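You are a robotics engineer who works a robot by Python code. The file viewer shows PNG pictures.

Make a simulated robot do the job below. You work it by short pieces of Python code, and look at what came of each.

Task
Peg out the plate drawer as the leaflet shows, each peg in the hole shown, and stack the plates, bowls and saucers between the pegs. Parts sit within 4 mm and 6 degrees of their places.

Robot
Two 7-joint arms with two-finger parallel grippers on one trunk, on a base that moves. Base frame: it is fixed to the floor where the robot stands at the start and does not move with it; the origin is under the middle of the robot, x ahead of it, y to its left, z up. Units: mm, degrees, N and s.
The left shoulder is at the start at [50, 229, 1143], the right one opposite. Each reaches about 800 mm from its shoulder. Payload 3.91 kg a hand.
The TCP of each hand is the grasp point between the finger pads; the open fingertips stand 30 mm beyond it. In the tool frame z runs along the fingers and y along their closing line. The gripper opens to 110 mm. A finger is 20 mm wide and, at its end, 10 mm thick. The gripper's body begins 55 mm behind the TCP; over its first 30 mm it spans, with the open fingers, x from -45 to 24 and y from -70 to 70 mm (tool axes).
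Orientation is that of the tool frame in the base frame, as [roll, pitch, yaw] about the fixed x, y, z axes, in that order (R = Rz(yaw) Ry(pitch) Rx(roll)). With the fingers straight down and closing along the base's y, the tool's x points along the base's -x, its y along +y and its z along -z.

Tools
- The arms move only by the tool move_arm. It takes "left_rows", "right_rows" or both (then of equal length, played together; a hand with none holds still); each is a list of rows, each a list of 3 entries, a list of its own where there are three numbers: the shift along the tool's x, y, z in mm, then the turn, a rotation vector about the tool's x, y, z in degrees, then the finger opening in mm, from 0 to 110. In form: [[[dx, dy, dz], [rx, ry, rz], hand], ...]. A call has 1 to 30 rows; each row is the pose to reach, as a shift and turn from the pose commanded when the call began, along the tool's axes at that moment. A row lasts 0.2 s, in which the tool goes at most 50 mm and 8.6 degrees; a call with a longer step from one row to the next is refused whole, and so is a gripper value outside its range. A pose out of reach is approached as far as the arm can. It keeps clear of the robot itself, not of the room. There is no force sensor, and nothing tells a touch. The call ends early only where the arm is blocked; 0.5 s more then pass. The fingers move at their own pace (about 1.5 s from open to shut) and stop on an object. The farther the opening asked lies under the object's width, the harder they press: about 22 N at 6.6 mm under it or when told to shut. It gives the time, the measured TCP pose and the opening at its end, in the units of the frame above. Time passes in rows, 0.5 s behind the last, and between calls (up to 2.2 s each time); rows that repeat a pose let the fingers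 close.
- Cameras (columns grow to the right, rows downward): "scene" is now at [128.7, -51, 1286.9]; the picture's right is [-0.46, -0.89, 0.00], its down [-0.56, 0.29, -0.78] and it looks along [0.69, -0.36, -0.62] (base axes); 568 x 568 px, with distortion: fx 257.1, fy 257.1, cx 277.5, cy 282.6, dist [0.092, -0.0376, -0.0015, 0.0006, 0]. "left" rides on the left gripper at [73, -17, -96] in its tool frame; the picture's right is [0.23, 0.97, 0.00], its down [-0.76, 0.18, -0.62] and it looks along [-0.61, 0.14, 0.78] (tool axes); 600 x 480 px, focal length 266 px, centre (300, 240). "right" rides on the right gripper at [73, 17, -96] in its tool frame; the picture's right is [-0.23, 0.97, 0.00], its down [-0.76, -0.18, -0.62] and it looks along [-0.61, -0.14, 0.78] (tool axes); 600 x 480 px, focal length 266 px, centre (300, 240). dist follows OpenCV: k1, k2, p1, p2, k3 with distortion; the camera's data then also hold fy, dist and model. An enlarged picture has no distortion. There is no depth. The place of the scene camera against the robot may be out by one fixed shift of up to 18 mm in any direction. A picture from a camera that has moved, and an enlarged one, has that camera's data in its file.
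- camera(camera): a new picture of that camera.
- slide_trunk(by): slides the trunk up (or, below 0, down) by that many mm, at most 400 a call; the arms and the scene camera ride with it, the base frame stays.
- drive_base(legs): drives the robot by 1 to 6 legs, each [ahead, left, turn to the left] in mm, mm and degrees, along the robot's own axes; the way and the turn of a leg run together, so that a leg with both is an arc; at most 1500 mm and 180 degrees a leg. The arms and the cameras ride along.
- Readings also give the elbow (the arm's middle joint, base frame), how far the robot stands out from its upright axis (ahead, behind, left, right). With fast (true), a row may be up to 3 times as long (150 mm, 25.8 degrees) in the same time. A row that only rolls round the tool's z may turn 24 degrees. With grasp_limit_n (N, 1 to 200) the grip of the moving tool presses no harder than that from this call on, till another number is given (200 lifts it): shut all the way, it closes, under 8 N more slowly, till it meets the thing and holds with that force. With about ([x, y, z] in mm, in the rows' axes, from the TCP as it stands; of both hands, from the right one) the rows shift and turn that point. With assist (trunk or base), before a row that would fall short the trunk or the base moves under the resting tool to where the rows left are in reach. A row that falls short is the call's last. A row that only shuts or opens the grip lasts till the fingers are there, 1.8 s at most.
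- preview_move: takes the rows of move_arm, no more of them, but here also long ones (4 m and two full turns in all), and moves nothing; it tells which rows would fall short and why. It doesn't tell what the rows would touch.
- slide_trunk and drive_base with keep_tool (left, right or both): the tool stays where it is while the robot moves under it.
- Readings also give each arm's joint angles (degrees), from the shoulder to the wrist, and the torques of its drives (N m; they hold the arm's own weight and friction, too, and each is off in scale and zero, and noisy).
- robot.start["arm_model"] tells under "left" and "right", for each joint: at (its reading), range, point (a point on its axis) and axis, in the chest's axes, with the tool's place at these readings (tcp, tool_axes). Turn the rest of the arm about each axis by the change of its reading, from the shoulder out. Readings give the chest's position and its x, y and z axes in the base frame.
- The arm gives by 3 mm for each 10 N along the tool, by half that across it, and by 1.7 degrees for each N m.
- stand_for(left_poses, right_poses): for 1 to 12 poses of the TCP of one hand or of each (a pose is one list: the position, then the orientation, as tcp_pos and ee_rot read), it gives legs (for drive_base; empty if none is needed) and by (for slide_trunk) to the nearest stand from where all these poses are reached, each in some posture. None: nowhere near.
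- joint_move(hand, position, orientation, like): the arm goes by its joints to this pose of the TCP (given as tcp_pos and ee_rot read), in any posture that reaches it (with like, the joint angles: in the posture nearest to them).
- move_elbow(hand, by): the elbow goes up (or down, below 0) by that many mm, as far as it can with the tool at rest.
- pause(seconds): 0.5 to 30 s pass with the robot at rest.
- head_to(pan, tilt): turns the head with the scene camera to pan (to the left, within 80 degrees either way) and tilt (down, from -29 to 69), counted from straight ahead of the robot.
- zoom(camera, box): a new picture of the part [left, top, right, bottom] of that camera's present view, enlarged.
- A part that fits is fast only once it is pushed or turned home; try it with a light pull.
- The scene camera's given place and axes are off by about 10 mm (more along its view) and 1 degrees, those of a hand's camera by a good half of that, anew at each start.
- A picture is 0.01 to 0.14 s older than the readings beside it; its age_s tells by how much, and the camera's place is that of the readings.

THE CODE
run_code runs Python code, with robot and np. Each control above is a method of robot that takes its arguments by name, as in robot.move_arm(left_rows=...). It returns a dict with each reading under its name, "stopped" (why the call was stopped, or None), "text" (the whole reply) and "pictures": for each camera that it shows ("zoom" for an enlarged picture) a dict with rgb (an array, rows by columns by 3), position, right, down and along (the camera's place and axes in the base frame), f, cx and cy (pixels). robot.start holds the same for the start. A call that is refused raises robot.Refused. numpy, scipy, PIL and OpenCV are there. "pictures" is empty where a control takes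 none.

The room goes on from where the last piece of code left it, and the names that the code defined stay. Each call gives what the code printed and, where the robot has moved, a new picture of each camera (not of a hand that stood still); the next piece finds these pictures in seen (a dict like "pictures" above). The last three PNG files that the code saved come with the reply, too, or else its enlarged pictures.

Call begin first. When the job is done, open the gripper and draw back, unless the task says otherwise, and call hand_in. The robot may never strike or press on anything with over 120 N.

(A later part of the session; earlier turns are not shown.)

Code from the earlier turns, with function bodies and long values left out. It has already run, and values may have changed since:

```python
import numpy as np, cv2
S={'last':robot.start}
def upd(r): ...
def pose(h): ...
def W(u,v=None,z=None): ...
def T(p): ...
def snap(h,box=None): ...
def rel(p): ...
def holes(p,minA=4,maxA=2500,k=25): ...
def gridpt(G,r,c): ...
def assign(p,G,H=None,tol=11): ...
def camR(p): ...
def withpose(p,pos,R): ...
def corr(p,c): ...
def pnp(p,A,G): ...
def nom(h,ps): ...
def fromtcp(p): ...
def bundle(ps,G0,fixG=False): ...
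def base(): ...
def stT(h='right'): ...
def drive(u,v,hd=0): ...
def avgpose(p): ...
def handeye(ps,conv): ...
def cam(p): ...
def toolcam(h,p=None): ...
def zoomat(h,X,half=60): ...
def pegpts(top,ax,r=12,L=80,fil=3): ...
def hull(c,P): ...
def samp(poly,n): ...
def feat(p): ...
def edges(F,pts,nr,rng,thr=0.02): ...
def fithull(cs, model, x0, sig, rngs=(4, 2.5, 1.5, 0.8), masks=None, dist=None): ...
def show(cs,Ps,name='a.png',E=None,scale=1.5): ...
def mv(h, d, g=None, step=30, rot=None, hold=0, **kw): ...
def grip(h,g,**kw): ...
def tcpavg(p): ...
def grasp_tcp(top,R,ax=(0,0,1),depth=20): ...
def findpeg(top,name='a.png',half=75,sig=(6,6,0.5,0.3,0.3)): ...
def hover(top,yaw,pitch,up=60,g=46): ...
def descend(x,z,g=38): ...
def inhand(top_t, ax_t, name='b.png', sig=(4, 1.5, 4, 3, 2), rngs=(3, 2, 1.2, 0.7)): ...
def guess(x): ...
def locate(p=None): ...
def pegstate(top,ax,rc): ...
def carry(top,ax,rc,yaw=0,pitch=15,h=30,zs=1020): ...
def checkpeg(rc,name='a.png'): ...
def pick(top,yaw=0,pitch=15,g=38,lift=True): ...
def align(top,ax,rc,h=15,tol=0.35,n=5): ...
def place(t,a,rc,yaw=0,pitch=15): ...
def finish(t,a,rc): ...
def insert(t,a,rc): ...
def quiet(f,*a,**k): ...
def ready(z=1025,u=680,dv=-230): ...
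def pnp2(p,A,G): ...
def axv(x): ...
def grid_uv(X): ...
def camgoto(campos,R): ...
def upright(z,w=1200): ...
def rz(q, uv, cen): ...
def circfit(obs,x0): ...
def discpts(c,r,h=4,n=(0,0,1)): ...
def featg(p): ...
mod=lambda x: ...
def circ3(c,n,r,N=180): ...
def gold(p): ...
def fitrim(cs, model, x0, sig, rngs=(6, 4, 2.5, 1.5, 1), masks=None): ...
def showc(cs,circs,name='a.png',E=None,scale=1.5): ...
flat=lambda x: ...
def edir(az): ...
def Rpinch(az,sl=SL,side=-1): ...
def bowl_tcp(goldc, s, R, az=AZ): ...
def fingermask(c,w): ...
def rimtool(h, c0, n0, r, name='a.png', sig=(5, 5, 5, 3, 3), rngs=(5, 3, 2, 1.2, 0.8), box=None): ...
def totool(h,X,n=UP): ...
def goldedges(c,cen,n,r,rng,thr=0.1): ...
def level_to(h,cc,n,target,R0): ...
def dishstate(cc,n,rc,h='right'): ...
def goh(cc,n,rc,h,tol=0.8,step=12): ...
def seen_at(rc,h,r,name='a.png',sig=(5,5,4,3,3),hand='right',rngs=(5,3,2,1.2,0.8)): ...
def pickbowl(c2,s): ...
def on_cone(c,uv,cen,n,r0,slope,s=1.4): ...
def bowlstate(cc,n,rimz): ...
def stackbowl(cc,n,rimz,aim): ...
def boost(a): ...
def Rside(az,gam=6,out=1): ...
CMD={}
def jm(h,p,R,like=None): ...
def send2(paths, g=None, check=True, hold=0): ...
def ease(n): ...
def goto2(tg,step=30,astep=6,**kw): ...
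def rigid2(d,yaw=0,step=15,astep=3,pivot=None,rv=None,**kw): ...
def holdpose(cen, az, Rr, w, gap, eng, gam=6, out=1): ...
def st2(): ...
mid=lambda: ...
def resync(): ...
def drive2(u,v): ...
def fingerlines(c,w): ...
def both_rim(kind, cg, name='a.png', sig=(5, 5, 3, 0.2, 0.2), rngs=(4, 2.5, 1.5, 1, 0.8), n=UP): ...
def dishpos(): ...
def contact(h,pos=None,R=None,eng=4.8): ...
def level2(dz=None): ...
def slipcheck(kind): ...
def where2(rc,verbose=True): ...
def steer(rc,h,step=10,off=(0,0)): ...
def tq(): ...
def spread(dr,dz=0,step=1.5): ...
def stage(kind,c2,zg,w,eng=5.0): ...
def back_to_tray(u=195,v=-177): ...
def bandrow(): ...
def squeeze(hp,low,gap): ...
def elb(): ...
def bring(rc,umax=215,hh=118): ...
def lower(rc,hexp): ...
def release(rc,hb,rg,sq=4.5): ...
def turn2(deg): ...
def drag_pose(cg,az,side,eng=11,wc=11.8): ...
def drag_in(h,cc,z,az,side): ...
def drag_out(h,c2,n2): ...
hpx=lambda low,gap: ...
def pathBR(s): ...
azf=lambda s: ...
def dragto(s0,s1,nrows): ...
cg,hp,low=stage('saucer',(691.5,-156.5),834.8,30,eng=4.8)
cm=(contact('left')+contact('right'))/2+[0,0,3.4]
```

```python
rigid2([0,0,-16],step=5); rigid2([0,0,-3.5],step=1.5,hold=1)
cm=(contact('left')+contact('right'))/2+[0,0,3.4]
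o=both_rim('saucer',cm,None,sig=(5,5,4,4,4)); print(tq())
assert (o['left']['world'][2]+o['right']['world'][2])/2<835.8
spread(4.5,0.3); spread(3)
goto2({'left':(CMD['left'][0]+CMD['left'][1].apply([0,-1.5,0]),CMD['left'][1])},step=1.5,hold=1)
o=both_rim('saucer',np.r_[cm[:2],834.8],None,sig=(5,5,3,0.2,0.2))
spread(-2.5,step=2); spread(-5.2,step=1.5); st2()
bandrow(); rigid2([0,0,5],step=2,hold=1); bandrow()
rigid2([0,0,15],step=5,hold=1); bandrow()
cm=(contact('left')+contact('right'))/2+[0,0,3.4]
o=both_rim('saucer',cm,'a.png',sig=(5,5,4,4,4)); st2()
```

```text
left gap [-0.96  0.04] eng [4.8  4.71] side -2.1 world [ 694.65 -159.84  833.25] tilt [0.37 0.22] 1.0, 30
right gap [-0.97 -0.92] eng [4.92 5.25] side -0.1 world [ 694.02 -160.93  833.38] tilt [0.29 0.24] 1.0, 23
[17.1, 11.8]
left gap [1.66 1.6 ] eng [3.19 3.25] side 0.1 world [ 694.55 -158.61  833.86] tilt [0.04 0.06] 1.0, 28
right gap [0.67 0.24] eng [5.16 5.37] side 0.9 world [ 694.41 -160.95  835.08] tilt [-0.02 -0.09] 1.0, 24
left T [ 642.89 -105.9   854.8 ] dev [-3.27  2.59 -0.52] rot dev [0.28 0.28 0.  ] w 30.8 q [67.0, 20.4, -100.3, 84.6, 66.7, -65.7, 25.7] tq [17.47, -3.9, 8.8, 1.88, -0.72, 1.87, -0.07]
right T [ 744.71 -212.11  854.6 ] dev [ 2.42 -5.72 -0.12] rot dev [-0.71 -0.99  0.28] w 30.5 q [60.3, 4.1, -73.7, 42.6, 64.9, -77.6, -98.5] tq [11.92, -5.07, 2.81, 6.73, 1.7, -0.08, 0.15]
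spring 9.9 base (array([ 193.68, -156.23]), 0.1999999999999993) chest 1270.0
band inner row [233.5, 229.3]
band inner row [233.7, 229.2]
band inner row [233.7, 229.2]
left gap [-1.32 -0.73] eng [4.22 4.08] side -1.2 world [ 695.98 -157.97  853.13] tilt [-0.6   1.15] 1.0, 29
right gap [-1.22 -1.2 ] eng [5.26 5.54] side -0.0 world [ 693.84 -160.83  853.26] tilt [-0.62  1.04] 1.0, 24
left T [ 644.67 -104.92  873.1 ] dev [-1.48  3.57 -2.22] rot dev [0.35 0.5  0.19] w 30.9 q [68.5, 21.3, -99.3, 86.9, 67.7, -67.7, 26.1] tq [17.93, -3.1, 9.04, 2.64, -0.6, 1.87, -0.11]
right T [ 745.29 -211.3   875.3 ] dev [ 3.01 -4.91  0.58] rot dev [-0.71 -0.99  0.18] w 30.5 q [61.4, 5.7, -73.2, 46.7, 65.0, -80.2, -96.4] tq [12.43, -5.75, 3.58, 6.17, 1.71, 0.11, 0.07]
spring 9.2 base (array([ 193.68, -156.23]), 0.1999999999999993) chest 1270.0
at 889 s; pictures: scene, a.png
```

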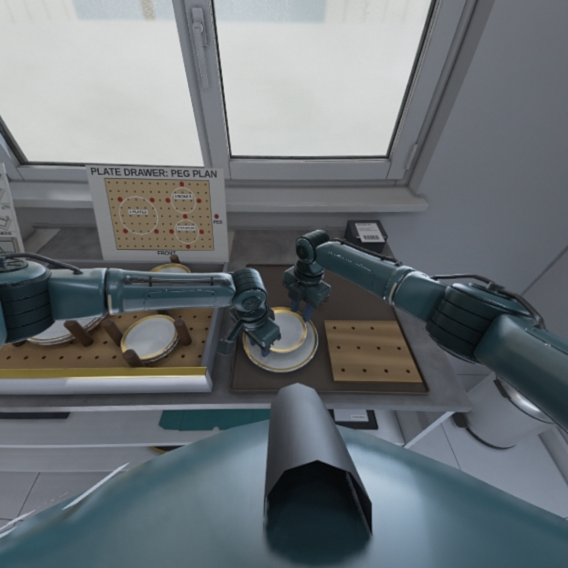

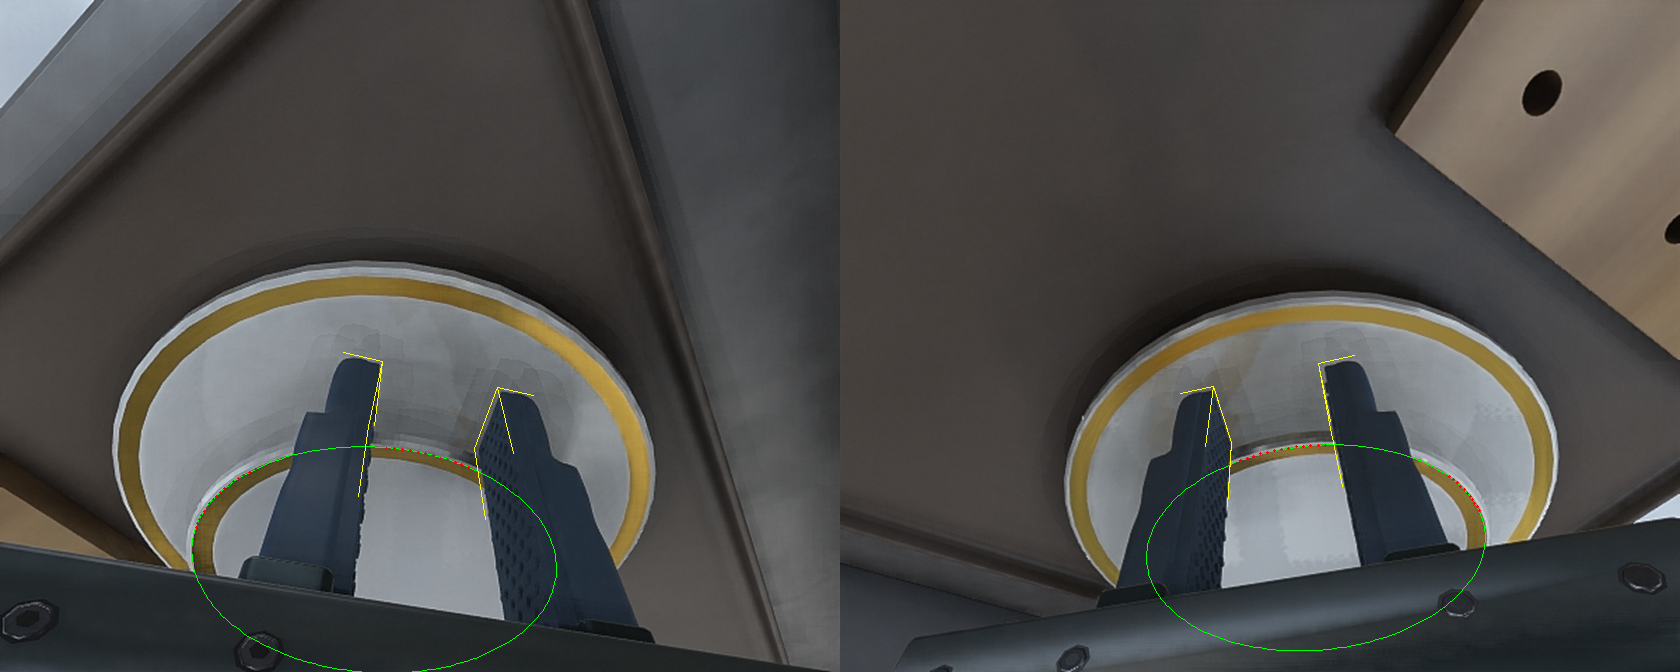

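```python
rigid2([0,0,90],step=12,hold=1); bandrow(); st2()
cm=(contact('left')+contact('right'))/2+[0,0,3.4]
o=both_rim('saucer',cm,None,sig=(5,5,4,4,4)); elb()
assert min(o['left']['eng'].min(),o['right']['eng'].min())>3.2
bring((6,9)); bandrow()
cm=(contact('left')+contact('right'))/2+[0,0,3.4]
o=both_rim('saucer',cm,'a.png',sig=(5,5,4,4,4))
```

```text
band inner row [233.7, 229.1]
left T [ 643.38 -106.48  963.3 ] dev [-2.77  2.02 -2.02] rot dev [0.42 0.57 0.09] w 30.9 q [76.7, 24.4, -94.7, 96.0, 74.3, -76.6, 28.5] tq [17.44, -3.46, 9.9, 1.14, -0.81, 2.08, -0.06]
right T [ 745.03 -209.81  964.8 ] dev [ 2.75 -3.42  0.08] rot dev [-0.71 -0.99  0.18] w 30.7 q [67.0, 10.3, -69.6, 59.4, 67.4, -91.1, -90.3] tq [13.36, -4.9, 4.17, 6.33, 1.94, 0.47, 0.09]
spring 7.7 base (array([ 193.68, -156.23]), 0.1999999999999993) chest 1270.4
left gap [-1.38 -0.85] eng [4.4  4.28] side -1.1 world [ 693.7  -158.79  943.29] tilt [-0.46  0.94] 1.0, 29
right gap [-1.24 -1.27] eng [5.46 5.58] side 0.1 world [ 693.38 -160.2   943.39] tilt [-0.57  0.61] 1.0, 24
left elbow [ 524.97  184.11 1198.  ] q [76.7, 24.4, -94.7, 96.0, 74.3, -76.6, 28.5]
right elbow [ 531.35 -422.12 1154.2 ] q [67.0, 10.3, -69.6, 59.4, 67.4, -91.1, -90.3]
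band inner row [235.1, 229.1]
centre off [ 1.02 -0.9 ] grip height 120.2 L-R -1.1 span 122.4 [(0.09, 18), (0.1, 20)]
centre off [ 0.1  -0.01] grip height 118.4 L-R 0.4 span 122.6 [(0.1, 19), (0.12, 19)]
left T [623.64 213.36 962.4 ] dev [-1.72  4.39 -1.26] rot dev [ 0.35  0.35 -0.08] w 30.9 q [76.6, 24.7, -94.7, 96.4, 74.1, -76.4, 28.7] tq [17.21, -2.64, 9.37, 1.13, -0.78, 1.89, -0.1]
right T [726.  109.1 961.5] dev [ 4.37 -2.12 -0.44] rot dev [-0.63 -0.92  0.1 ] w 30.5 q [66.7, 10.2, -69.7, 59.4, 67.3, -90.9, -90.3] tq [13.11, -4.64, 4.17, 5.89, 1.64, 0.58, 0.07]
spring 8.9 base (array([177.19, 164.93]), 0.09999999999999787) chest 1270.2
left elbow [ 504.66  500.73 1200.8 ] q [76.6, 24.7, -94.7, 96.4, 74.1, -76.4, 28.7]
right elbow [ 511.17 -103.26 1154.8 ] q [66.7, 10.2, -69.7, 59.4, 67.3, -90.9, -90.3]
band inner row [234.9, 229.3]
left gap [-1.8 -1.3] eng [4.62 4.54] side -1.0 world [674.89 161.06 941.84] tilt [0.25 0.  ] 1.0, 29
right gap [-1.21 -1.22] eng [5.41 5.68] side 0.0 world [673.77 158.97 941.62] tilt [0.19 0.21] 1.0, 23
at 897 s; pictures: scene, right, left, a.png
```

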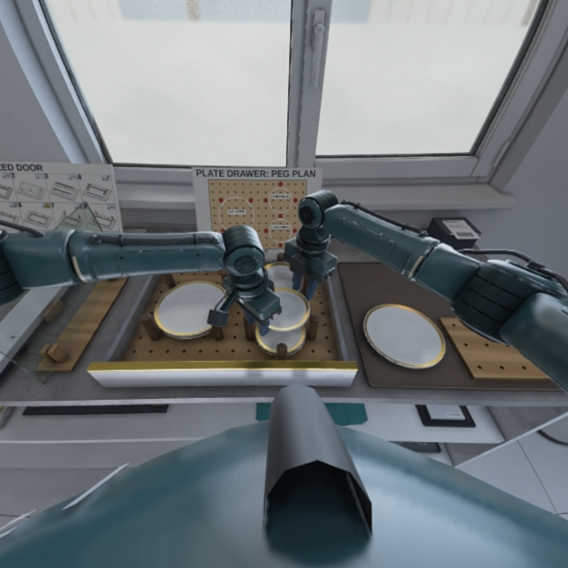

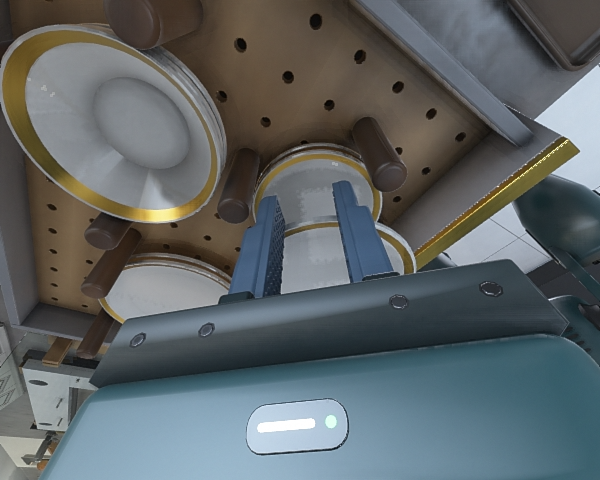

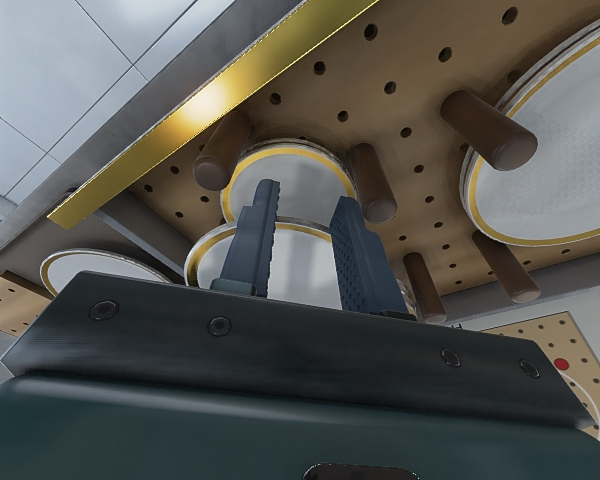

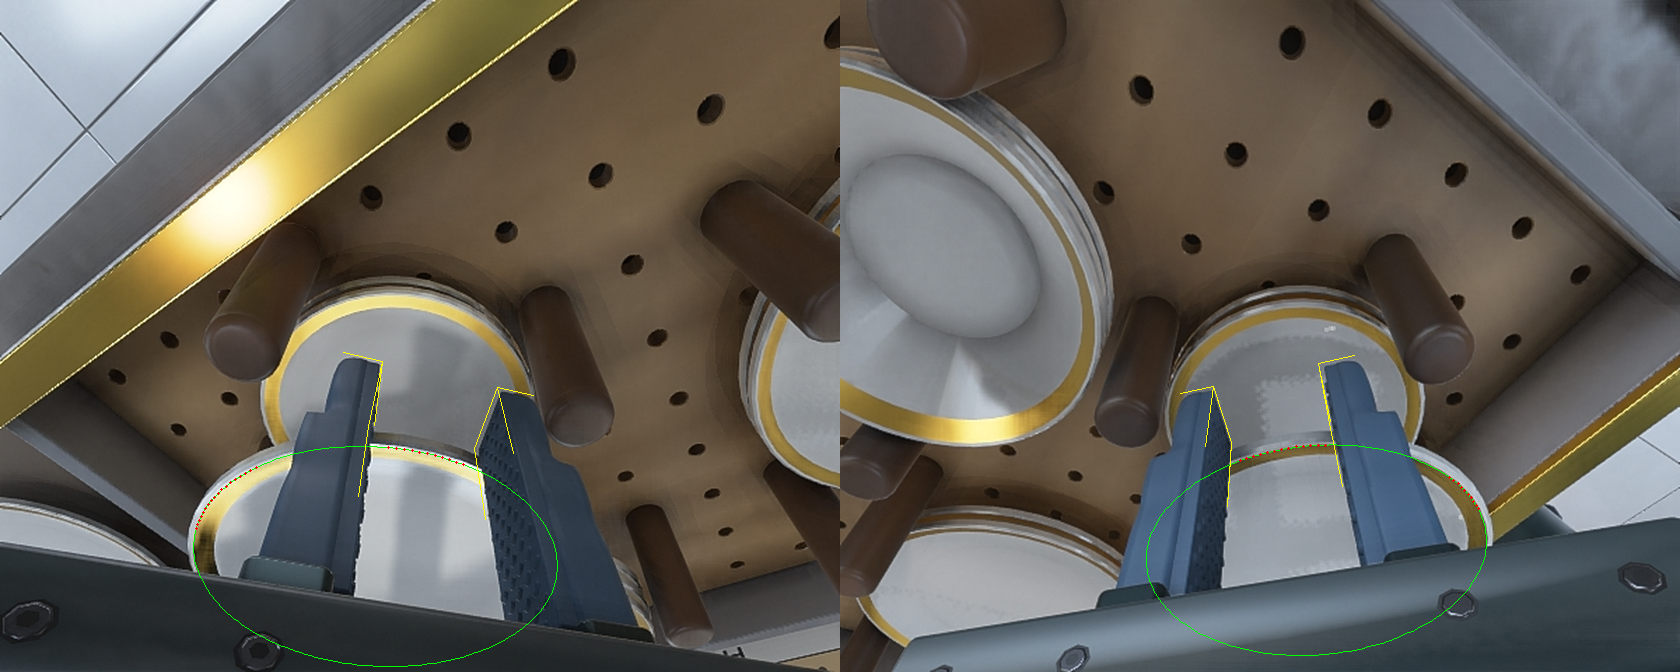

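```python
d=lower((6,9),38.2); print(d); st2(); elb(); bandrow()
```

```text
centre off [0.05 0.01] grip height 118.3 L-R 0.4 span 122.5 [(0.1, 19), (0.1, 17)]
centre off [-0.06 -0.8 ] grip height 93.4 L-R -0.1 span 122.3 [(0.11, 17), (0.13, 18)]
centre off [-0.3   0.66] grip height 59.0 L-R 0.7 span 122.2 [(0.11, 16), (0.12, 14)]
centre off [ 0.39 -0.26] grip height 46.8 L-R 2.1 span 122.4 [(0.12, 13), (0.09, 12)]
centre off [-0.02 -0.12] grip height 41.1 L-R -2.2 span 122.2 [(0.08, 9), (0.14, 11)]
centre off [-0.02 -0.12] grip height 41.1 L-R -2.2 span 122.2 [(0.08, 9), (0.14, 11)]
centre off [ 0.19 -0.12] grip height 41.7 L-R 0.4 span 122.3 [(0.08, 10), (0.17, 11)]
centre off [0.34 0.4 ] grip height 40.5 L-R 1.1 span 122.4 [(0.1, 12), (0.12, 11)]
lag 0.3 [17.0, 13.2]
centre off [0.27 0.63] grip height 39.1 L-R -0.8 span 122.3 [(0.08, 10), (0.1, 11)]
lag 0.4 [17.0, 12.2]
centre off [ 0.65 -0.19] grip height 38.2 L-R -0.2 span 122.3 [(0.1, 9), (0.15, 10)]
lag 1.0 [16.8, 11.6]
centre off [ 0.71 -0.13] grip height 37.9 L-R 0.8 span 122.3 [(0.07, 9), (0.13, 11)]
lag 2.2 [15.1, 11.1]
[ 0.71 -0.13 37.88]
left T [624.08 213.28 882.1 ] dev [-1.21  3.8   0.4 ] rot dev [0.21 0.21 0.02] w 31.1 q [68.4, 22.0, -97.9, 88.4, 67.2, -69.1, 26.5] tq [15.13, -3.9, 7.86, 1.99, -0.64, 1.92, -0.07]
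right T [727.77 107.45 880.5 ] dev [ 6.22 -4.28  0.67] rot dev [-0.78 -0.92  0.11] w 31.1 q [61.2, 5.7, -71.5, 47.5, 63.7, -81.6, -96.4] tq [11.08, -5.45, 3.08, 6.09, 1.74, 0.85, 0.11]
spring 11.0 base (array([177.22, 164.84]), 0.09999999999999787) chest 1270.7
left elbow [ 494.23  487.19 1162.5 ] q [68.4, 22.0, -97.9, 88.4, 67.2, -69.1, 26.5]
right elbow [ 497.44  -80.85 1126.8 ] q [61.2, 5.7, -71.5, 47.5, 63.7, -81.6, -96.4]
band inner row [218.9, 229.3]
at 905 s; pictures: scene, right, left, 1846_zoom.png, 1847_zoom.png
```

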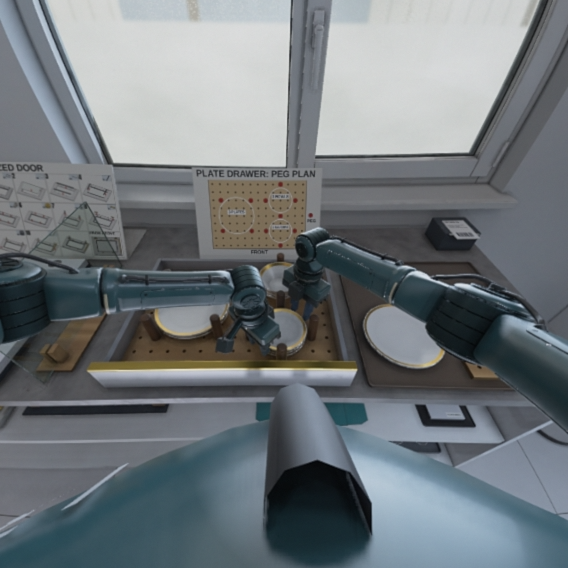

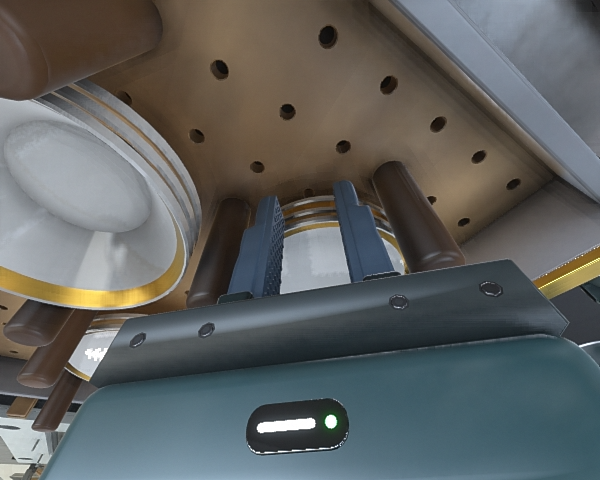

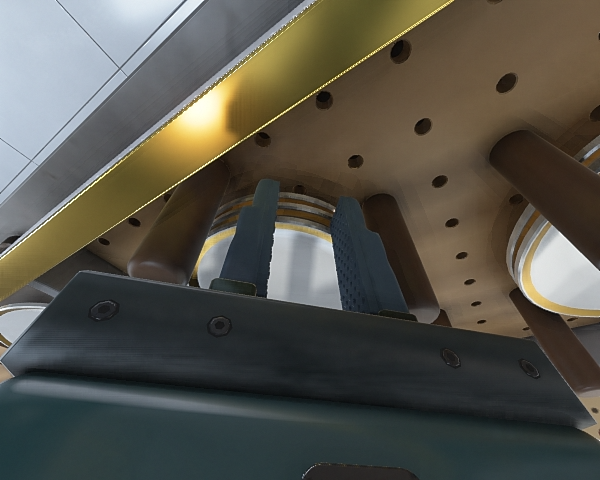

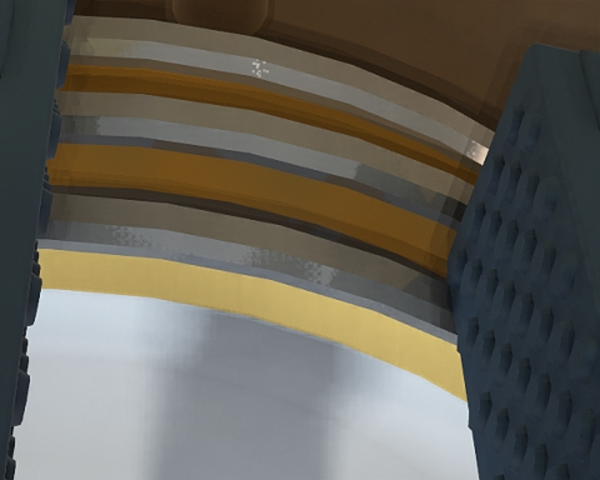

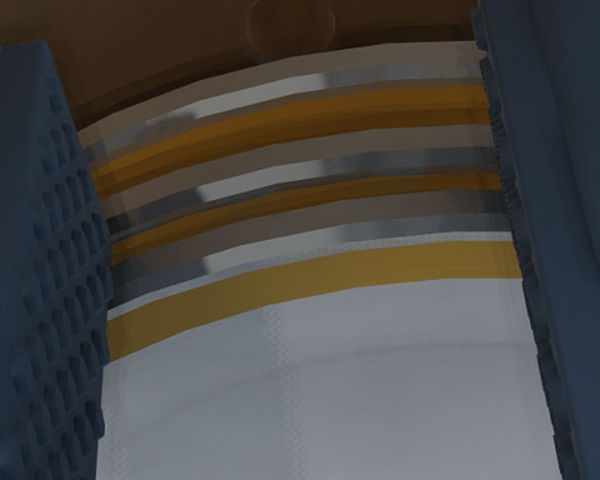

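```python
release((6,9),41.5,61.26,4.6); AZS={'left':90,'right':-90}
```

```text
left rim in tool [-63.55  -0.66 132.24] [-0.111, -0.008, -0.994] (0.95, 111) | world [673.78 161.43 861.82] tilt [-0.08 -0.24]
DISH at (6, 9) off [-1.1   0.95] band height 41.9 tilt [-0.05 -0.21] pnp 0.1 21
right rim in tool [-65.05   1.35 131.69] [-0.099, -0.006, -0.995] (0.97, 106) | world [673.49 160.35 861.09] tilt [-0.05 -0.01]
DISH at (6, 9) off [-0.56  0.33] band height 41.5 tilt [-0.11  0.09] pnp 0.12 26
at 911 s; pictures: scene, right, left, a.png, b.png
```

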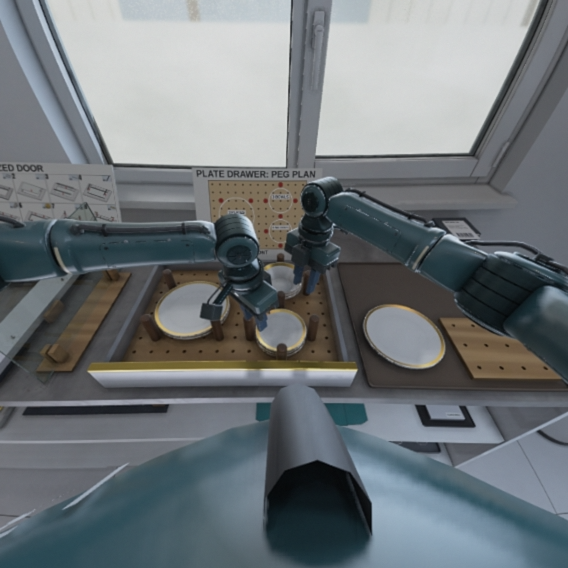

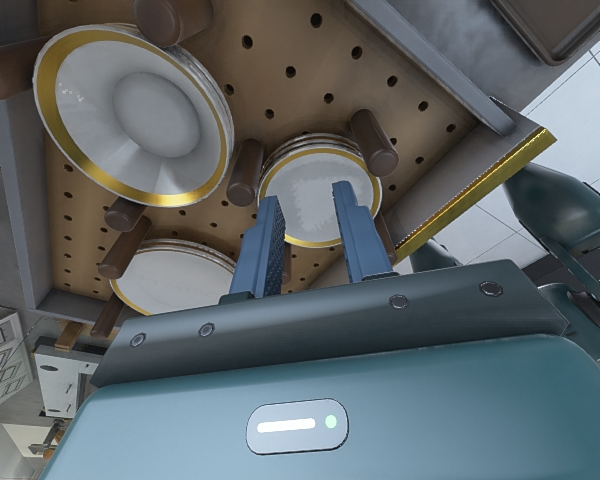

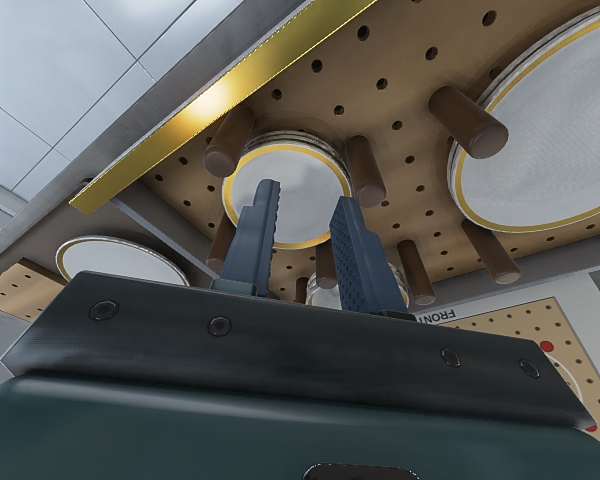

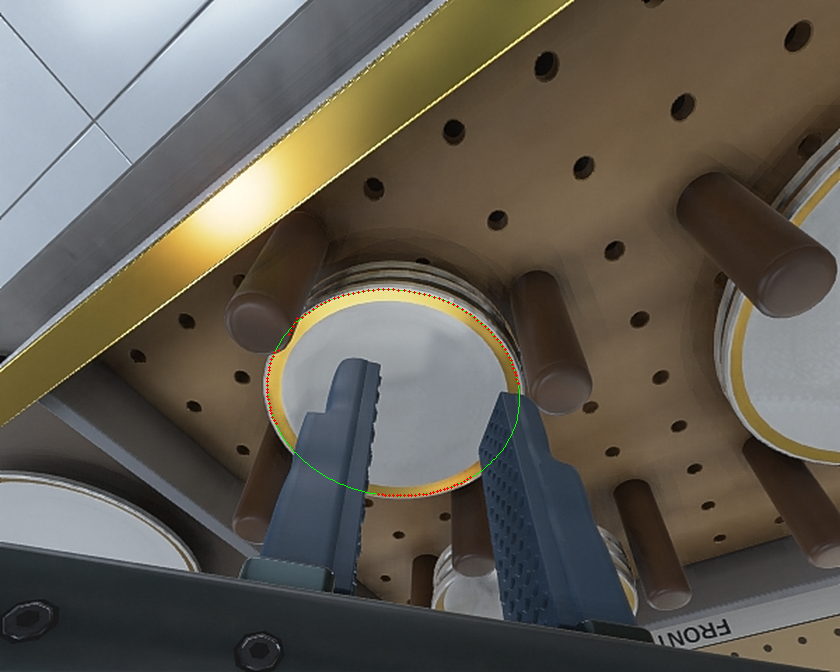

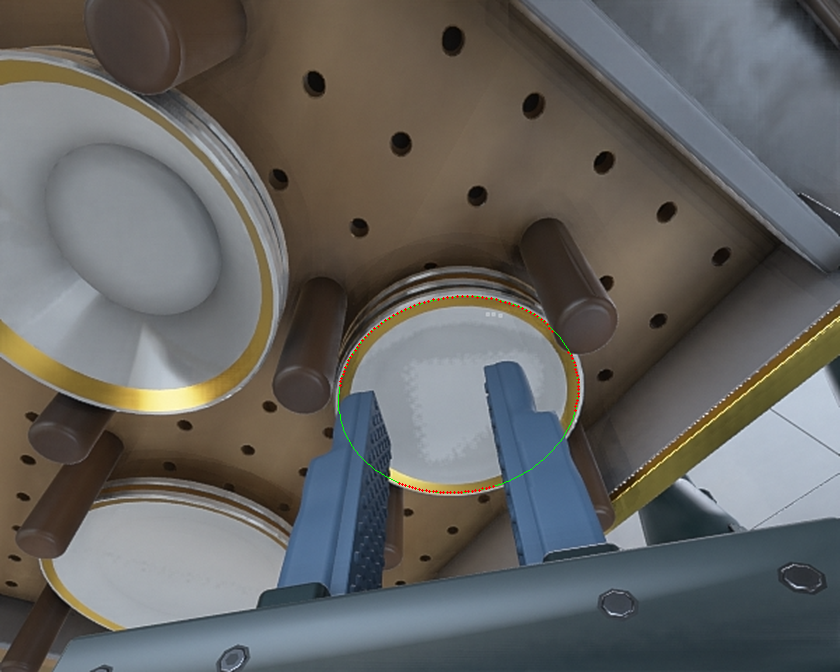

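```python
back_to_tray(195,-157); elb()
for i in range(3):
    ez=S['last']['left_elbow'][2]
    if ez>1262: break
    upd(robot.move_elbow(hand='left',by=float(min(100,1.3*(1270-ez))))); upd(robot.pause(seconds=0.5)); elb()
st2()
cg,hp,low=stage('plate',(693,-157.5),827.2,40); elb()
```

```text
left elbow [ 517.89  203.69 1218.2 ] q [79.2, 28.4, -92.7, 91.1, 83.2, -76.6, -26.6]
right elbow [ 495.88 -485.53 1121.2 ] q [57.3, 22.7, -62.5, 90.3, 62.5, -96.6, -32.8]
left elbow [ 524.94  201.92 1245.8 ] q [85.6, 27.7, -101.5, 91.1, 88.7, -70.8, -26.1]
right elbow [ 495.88 -485.53 1121.2 ] q [57.3, 22.7, -62.5, 90.3, 62.5, -96.6, -32.8]
left elbow [ 524.94  201.92 1245.8 ] q [85.6, 27.7, -101.5, 91.1, 88.7, -70.8, -26.1]
right elbow [ 495.88 -485.53 1121.2 ] q [57.3, 22.7, -62.5, 90.3, 62.5, -96.6, -32.8]
left elbow [ 524.94  201.92 1245.8 ] q [85.6, 27.7, -101.5, 91.1, 88.7, -70.8, -26.1]
right elbow [ 495.88 -485.53 1121.2 ] q [57.3, 22.7, -62.5, 90.3, 62.5, -96.6, -32.8]
left T [668.53 -73.02 986.7 ] dev [-1.15 -0.54  0.76] rot dev [-0.5  -0.1   0.13] w 30.5 q [85.6, 27.7, -101.5, 91.1, 88.7, -70.8, -26.1] tq [15.89, 0.06, 6.12, 0.87, 0.08, -0.06, -0.05]
right T [ 670.99 -227.35  984.2 ] dev [1.15 0.54 0.14] rot dev [ 0.1  -0.3  -0.21] w 30.2 q [57.3, 22.7, -62.5, 90.3, 62.5, -96.6, -32.8] tq [12.54, 0.64, 4.28, 3.3, 0.08, 0.18, 0.01]
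spring -1.1 base (array([ 192.86, -155.96]), 0.1999999999999993) chest 1272.7
left gap [-6.43 -6.03] eng [-71.54 -71.54] side -0.9 world [ 693.37 -155.73  826.58] tilt [-0.01 -0.05] 1.0, 77
right gap [-2.13 -3.39] eng [-70.58 -70.4 ] side 3.0 world [ 692.93 -157.36  827.94] tilt [-0.02  0.09] 1.0, 69
dish at [ 693.15 -156.54  827.26]
left T [692.73 -46.58 846.2 ] dev [-0.43 -2.01 -0.62] rot dev [-0.4 -0.   0.1] w 40.6 q [71.0, 23.1, -104.8, 71.9, 83.5, -58.8, -38.6] tq [15.92, 0.12, 5.34, 1.72, 0.03, -0.13, 0.03]
right T [ 695.63 -267.84  847.8 ] dev [2.47 0.68 0.98] rot dev [ 0.   -0.3  -0.03] w 40.2 q [48.4, 22.0, -65.5, 72.2, 56.2, -79.4, -46.6] tq [12.03, 0.83, 3.5, 3.71, 0.04, 0.25, 0.06]
spring -2.7 base (array([ 192.86, -155.96]), 0.1999999999999993) chest 1270.5
left gap [1.9  1.76] eng [5.5 5.5] side 0.3 world [ 693.08 -156.2   827.42] tilt [0.   0.05] 1.0, 23
right gap [4.11 3.03] eng [5.1  5.32] side 2.7 world [ 692.07 -158.42  828.01] tilt [0.   0.03] 1.0, 22
left elbow [ 515.72  176.5  1168.6 ] q [71.0, 23.1, -104.8, 71.9, 83.5, -58.8, -38.6]
right elbow [ 469.45 -481.76 1083.8 ] q [48.4, 22.0, -65.5, 72.2, 56.2, -79.4, -46.6]
at 925 s; pictures: scene, right, left, a.png
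```

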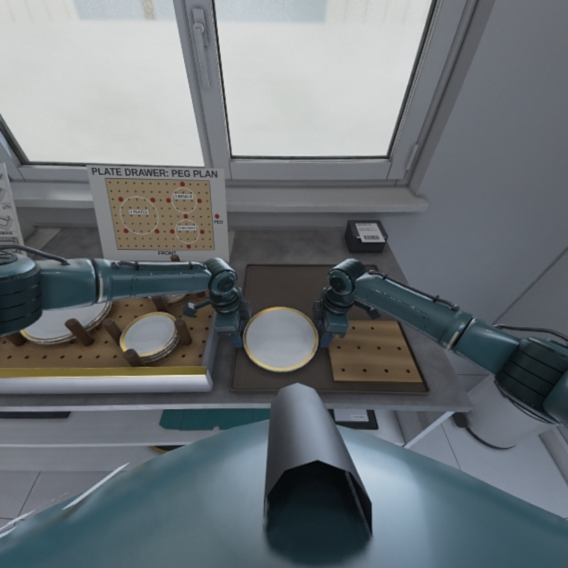

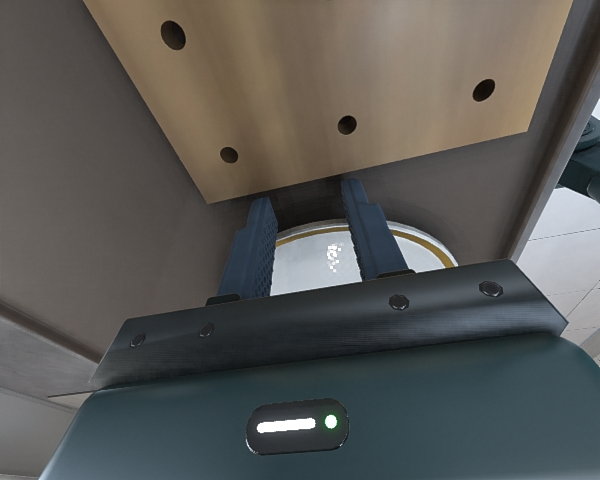

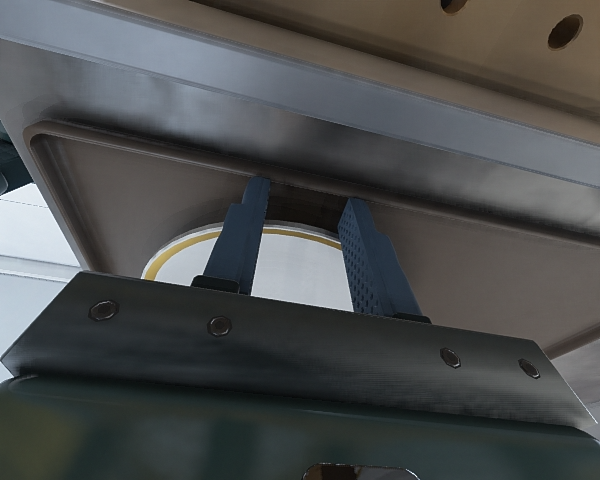

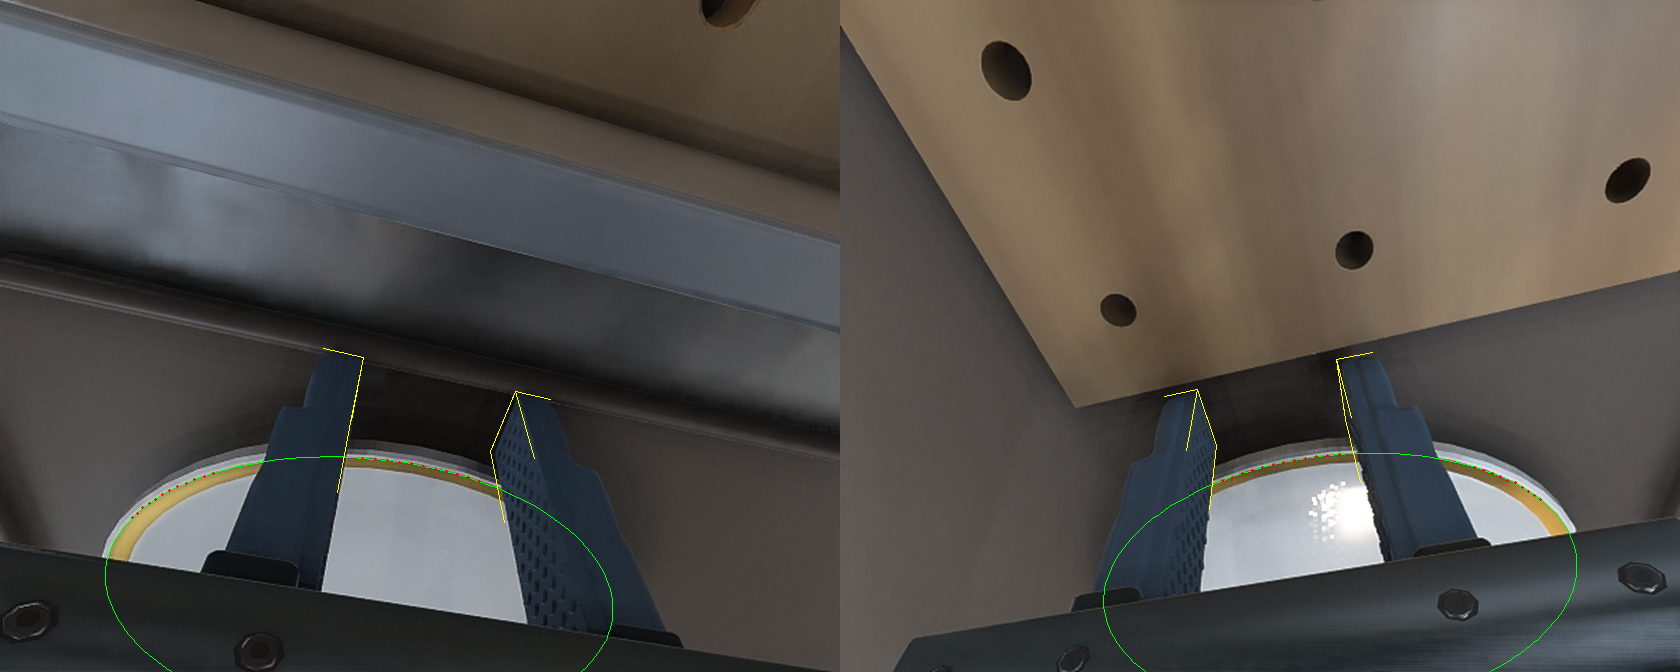

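```python
r=upd(robot.move_elbow(hand='left',by=24)); print(r['text'][:300]); upd(robot.pause(seconds=0.5)); elb()
goto2({'left':(CMD['left'][0]+[0,0,0.3],CMD['left'][1]),'right':(CMD['right'][0]+CMD['right'][1].apply([0,2.2,0]),CMD['right'][1])},step=1.5,hold=1); st2(); elb()
o=both_rim('plate',cg,None)
```

```text
time: 926.3
left_tcp_pos: [647.0, -252.1, 846.7]
left_ee_rot: [180.0, 6.4, 72.7]
left_grip_width: 40.6
left_joint angles: [76.6, 21.0, -115.0, 71.6, 91.2, -52.9, -38.4]
left_joint torques: [15.5, 0.28, 5.64, 0.31, 0.01, -0.21, -0.04]
left_elbow: [551.1, 2.1, 1193.9]
right_tcp_pos: [583.7, -463.5, 84
left elbow [ 525.25  166.81 1193.9 ] q [76.6, 21.0, -114.9, 71.6, 91.2, -52.9, -38.4]
right elbow [ 469.74 -483.35 1082.2 ] q [48.4, 21.9, -65.5, 72.0, 56.2, -79.2, -46.7]
left T [693.26 -46.94 845.6 ] dev [ 0.11 -2.37 -1.52] rot dev [-0.3 -0.   0.1] w 40.6 q [76.5, 21.0, -114.8, 71.3, 91.3, -53.0, -38.6] tq [15.82, -0.47, 5.27, 0.44, 0.06, -0.11, -0.01]
right T [ 693.17 -267.35  847.1 ] dev [2.21 1.17 0.28] rot dev [ 0.1  -0.4   0.06] w 40.2 q [48.1, 22.2, -65.6, 72.8, 56.0, -79.3, -46.2] tq [12.07, 1.35, 3.64, 4.26, 0.09, 0.12, 0.01]
spring -3.6 base (array([ 192.86, -155.96]), 0.1999999999999993) chest 1272.4
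left elbow [ 530.48  168.86 1193.4 ] q [76.5, 21.0, -114.8, 71.3, 91.3, -53.0, -38.6]
right elbow [ 467.67 -484.1  1082.2 ] q [48.1, 22.2, -65.6, 72.8, 56.0, -79.3, -46.2]
left gap [1.21 1.59] eng [5.79 5.79] side -0.9 world [ 692.34 -155.66  827.72] tilt [-0.02  0.08] 1.0, 25
right gap [3.24 3.16] eng [4.82 5.11] side 0.2 world [ 692.86 -157.59  827.64] tilt [0.02 0.02] 1.0, 21
at 928 s; pictures: scene, 1889_zoom.png, 1890_zoom.png
```

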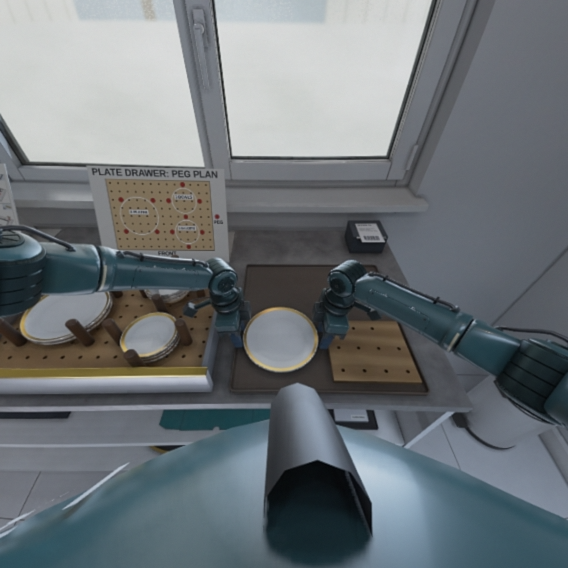

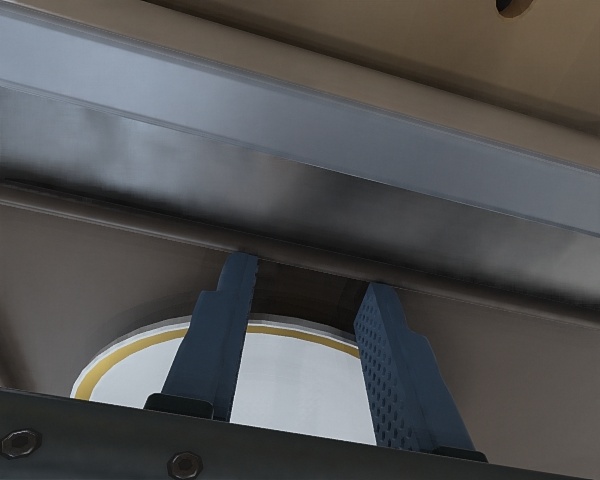

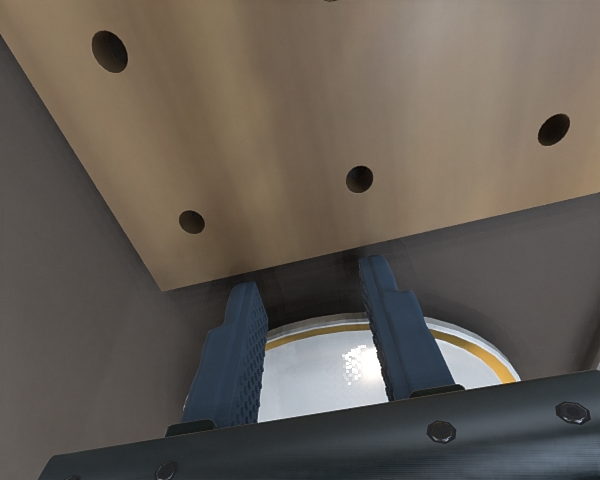

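```python
goto2({'left':(CMD['left'][0]+[0,0,0.8]+CMD['left'][1].apply([0,-0.6,0]),CMD['left'][1])},step=1.5)
spread(-4.5,step=2); spread(-5.9,step=1.5); st2()
bandrow(); rigid2([0,0,5],step=2,hold=1); bandrow(); upd(robot.pause(seconds=3)); bandrow()
rigid2([0,0,10],step=4,hold=1); bandrow()
cm=(contact('left')+contact('right'))/2+[0,0,4.2]
o=both_rim('plate',cm,'a.png',sig=(5,5,4,4,4)); st2()
```

```text
left T [694.13 -51.38 849.  ] dev [1.65 3.59 1.08] rot dev [ 0.5  -0.1   0.41] w 40.7 q [76.8, 20.1, -114.8, 71.2, 90.5, -53.9, -37.1] tq [14.79, -6.73, 8.01, 3.47, 1.27, 1.71, -0.02]
right T [ 693.55 -263.56  847.  ] dev [ 2.52 -5.44  0.18] rot dev [-0.7  -0.1   0.19] w 40.6 q [48.5, 21.1, -66.0, 71.7, 55.5, -80.0, -46.0] tq [13.32, -5.01, 3.71, 6.82, 1.06, 2.65, 0.15]
spring 9.0 base (array([ 192.86, -155.96]), 0.1999999999999993) chest 1272.5
band inner row [233.3, 229.3]
band inner row [233.2, 229.3]
band inner row [233.2, 229.3]
band inner row [233.2, 229.3]
left gap [-1.95 -1.62] eng [4.3  4.32] side -0.8 world [ 693.42 -157.    839.77] tilt [0.02 0.04] 1.0, 26
right gap [-1.64 -1.38] eng [5.22 5.39] side -0.6 world [ 692.67 -159.07  839.71] tilt [ 0.1 -0. ] 1.0, 21
left T [694.62 -51.96 860.4 ] dev [ 2.14  3.01 -2.52] rot dev [0.7  0.1  0.29] w 40.7 q [79.2, 20.4, -116.0, 73.2, 91.8, -54.3, -36.3] tq [16.96, -5.84, 9.65, 3.98, 1.49, 1.68, -0.04]
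right T [ 693.31 -262.8   859.8 ] dev [ 2.29 -4.68 -2.02] rot dev [-1.1  -0.1   0.19] w 40.5 q [49.2, 21.8, -65.6, 74.1, 55.7, -81.8, -44.8] tq [14.23, -4.25, 4.96, 7.87, 1.33, 2.7, 0.19]
spring 7.7 base (array([ 192.86, -155.96]), 0.1999999999999993) chest 1271.9
at 935 s; pictures: scene, right, left, a.png
```

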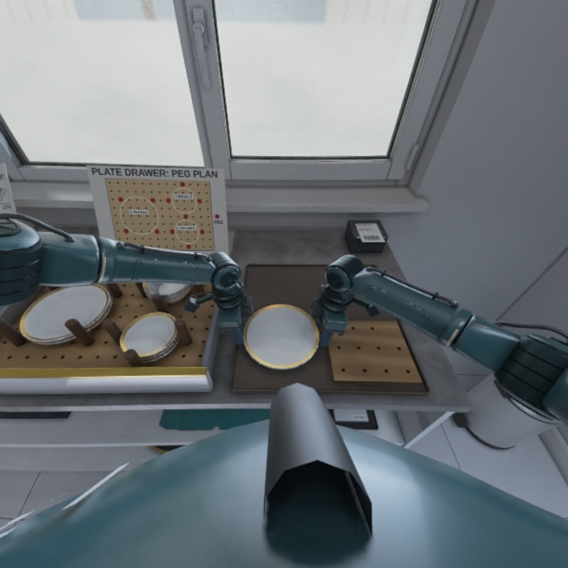

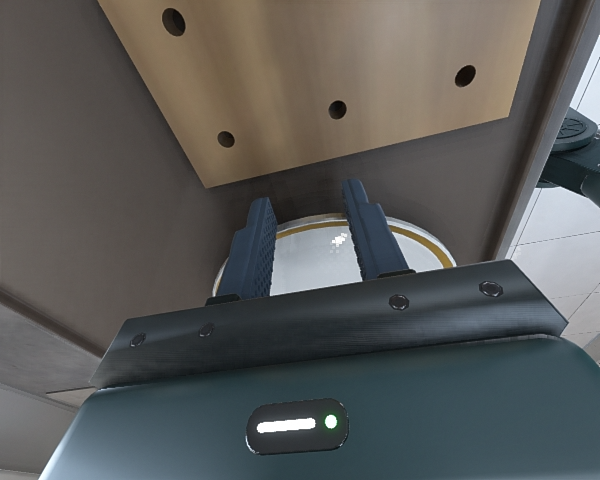

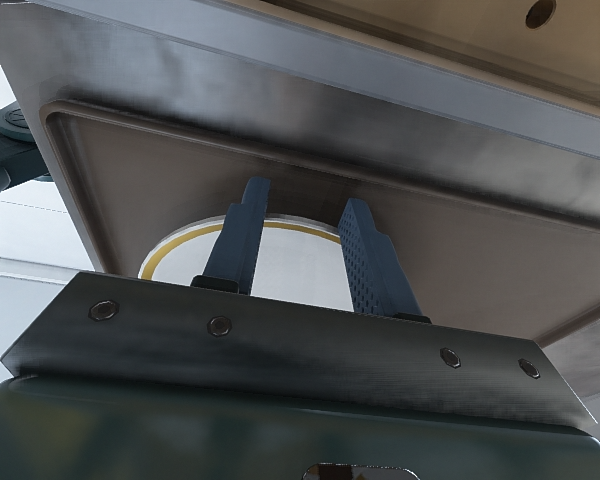

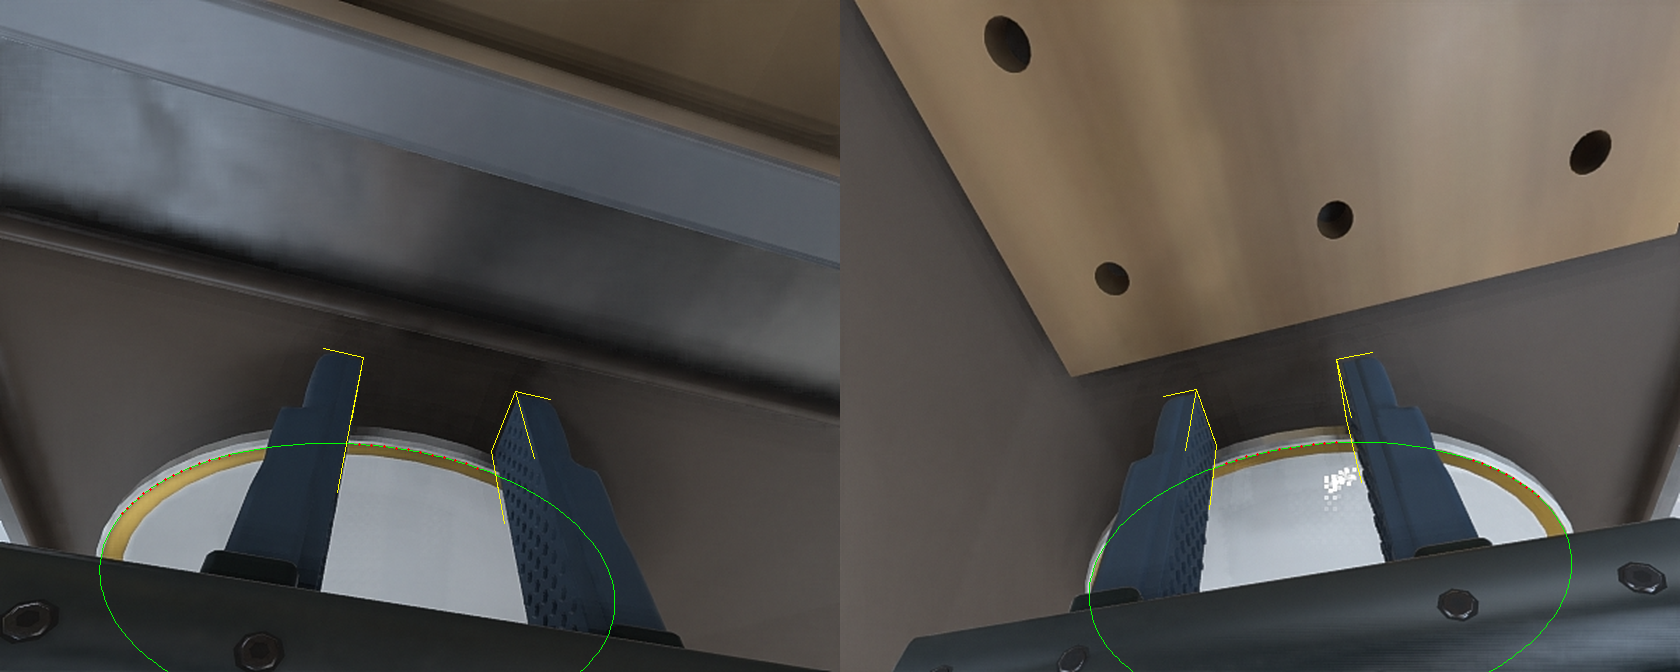

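```python
rigid2([33,0,0],step=7,hold=1); bandrow(); st2()
cm=(contact('left')+contact('right'))/2+[0,0,4.2]
o=both_rim('plate',cm,None,sig=(5,5,4,4,4))
assert min(o['left']['eng'].min(),o['right']['eng'].min())>3.5
rigid2([0,0,105],step=14,hold=1); bandrow(); st2(); elb()
cm=(contact('left')+contact('right'))/2+[0,0,4.2]
o=both_rim('plate',cm,'a.png',sig=(5,5,4,4,4))
```

```text
band inner row [233.2, 229.2]
left T [726.72 -50.7  859.5 ] dev [ 1.24  4.26 -3.42] rot dev [0.4 0.  0.5] w 40.8 q [77.1, 16.9, -112.8, 62.3, 95.3, -56.8, -44.3] tq [17.03, -5.86, 8.31, 3.77, 1.45, 1.31, -0.08]
right T [ 727.27 -263.47  860.5 ] dev [ 3.24 -5.36 -1.32] rot dev [-0.9  -0.2   0.18] w 40.5 q [52.4, 17.4, -64.8, 63.4, 56.9, -80.5, -50.6] tq [15.06, -4.75, 4.77, 7.62, 1.23, 2.29, 0.11]
spring 9.6 base (array([ 192.86, -155.96]), 0.1999999999999993) chest 1271.9
left gap [-1.87 -1.59] eng [4.22 4.19] side -0.7 world [ 727.13 -156.46  840.46] tilt [0.04 0.34] 1.0, 25
right gap [-0.59 -0.76] eng [3.82 4.37] side 0.5 world [ 725.85 -158.03  840.56] tilt [ 0.64 -0.19] 1.0, 21
band inner row [233.2, 229.2]
left T [726.64 -49.47 966.4 ] dev [ 1.16  5.5  -1.52] rot dev [0.5 0.  0.4] w 40.8 q [88.8, 22.6, -110.2, 74.8, 98.1, -65.5, -39.6] tq [17.93, -5.42, 9.51, 2.31, 1.73, 1.55, -0.1]
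right T [ 726.72 -262.39  966.5 ] dev [ 2.69 -4.27 -0.32] rot dev [-0.9  -0.2   0.08] w 40.4 q [59.6, 21.5, -62.1, 75.7, 62.1, -92.9, -44.3] tq [15.35, -4.6, 5.34, 6.2, 1.28, 2.68, 0.07]
spring 9.8 base (array([ 192.86, -155.96]), 0.1999999999999993) chest 1271.2
left elbow [ 534.19  178.09 1258.9 ] q [88.8, 22.6, -110.2, 74.8, 98.1, -65.5, -39.6]
right elbow [ 503.17 -481.36 1131.6 ] q [59.6, 21.5, -62.1, 75.7, 62.1, -92.9, -44.3]
left gap [-1.98 -1.69] eng [4.33 4.4 ] side -0.7 world [ 726.82 -155.02  946.68] tilt [-0.15 -0.02] 1.0, 26
right gap [-1.  -0.9] eng [4.11 4.5 ] side -0.2 world [ 726.28 -157.92  945.98] tilt [ 0.37 -0.24] 1.0, 22
at 938 s; pictures: scene, right, left, a.png
```

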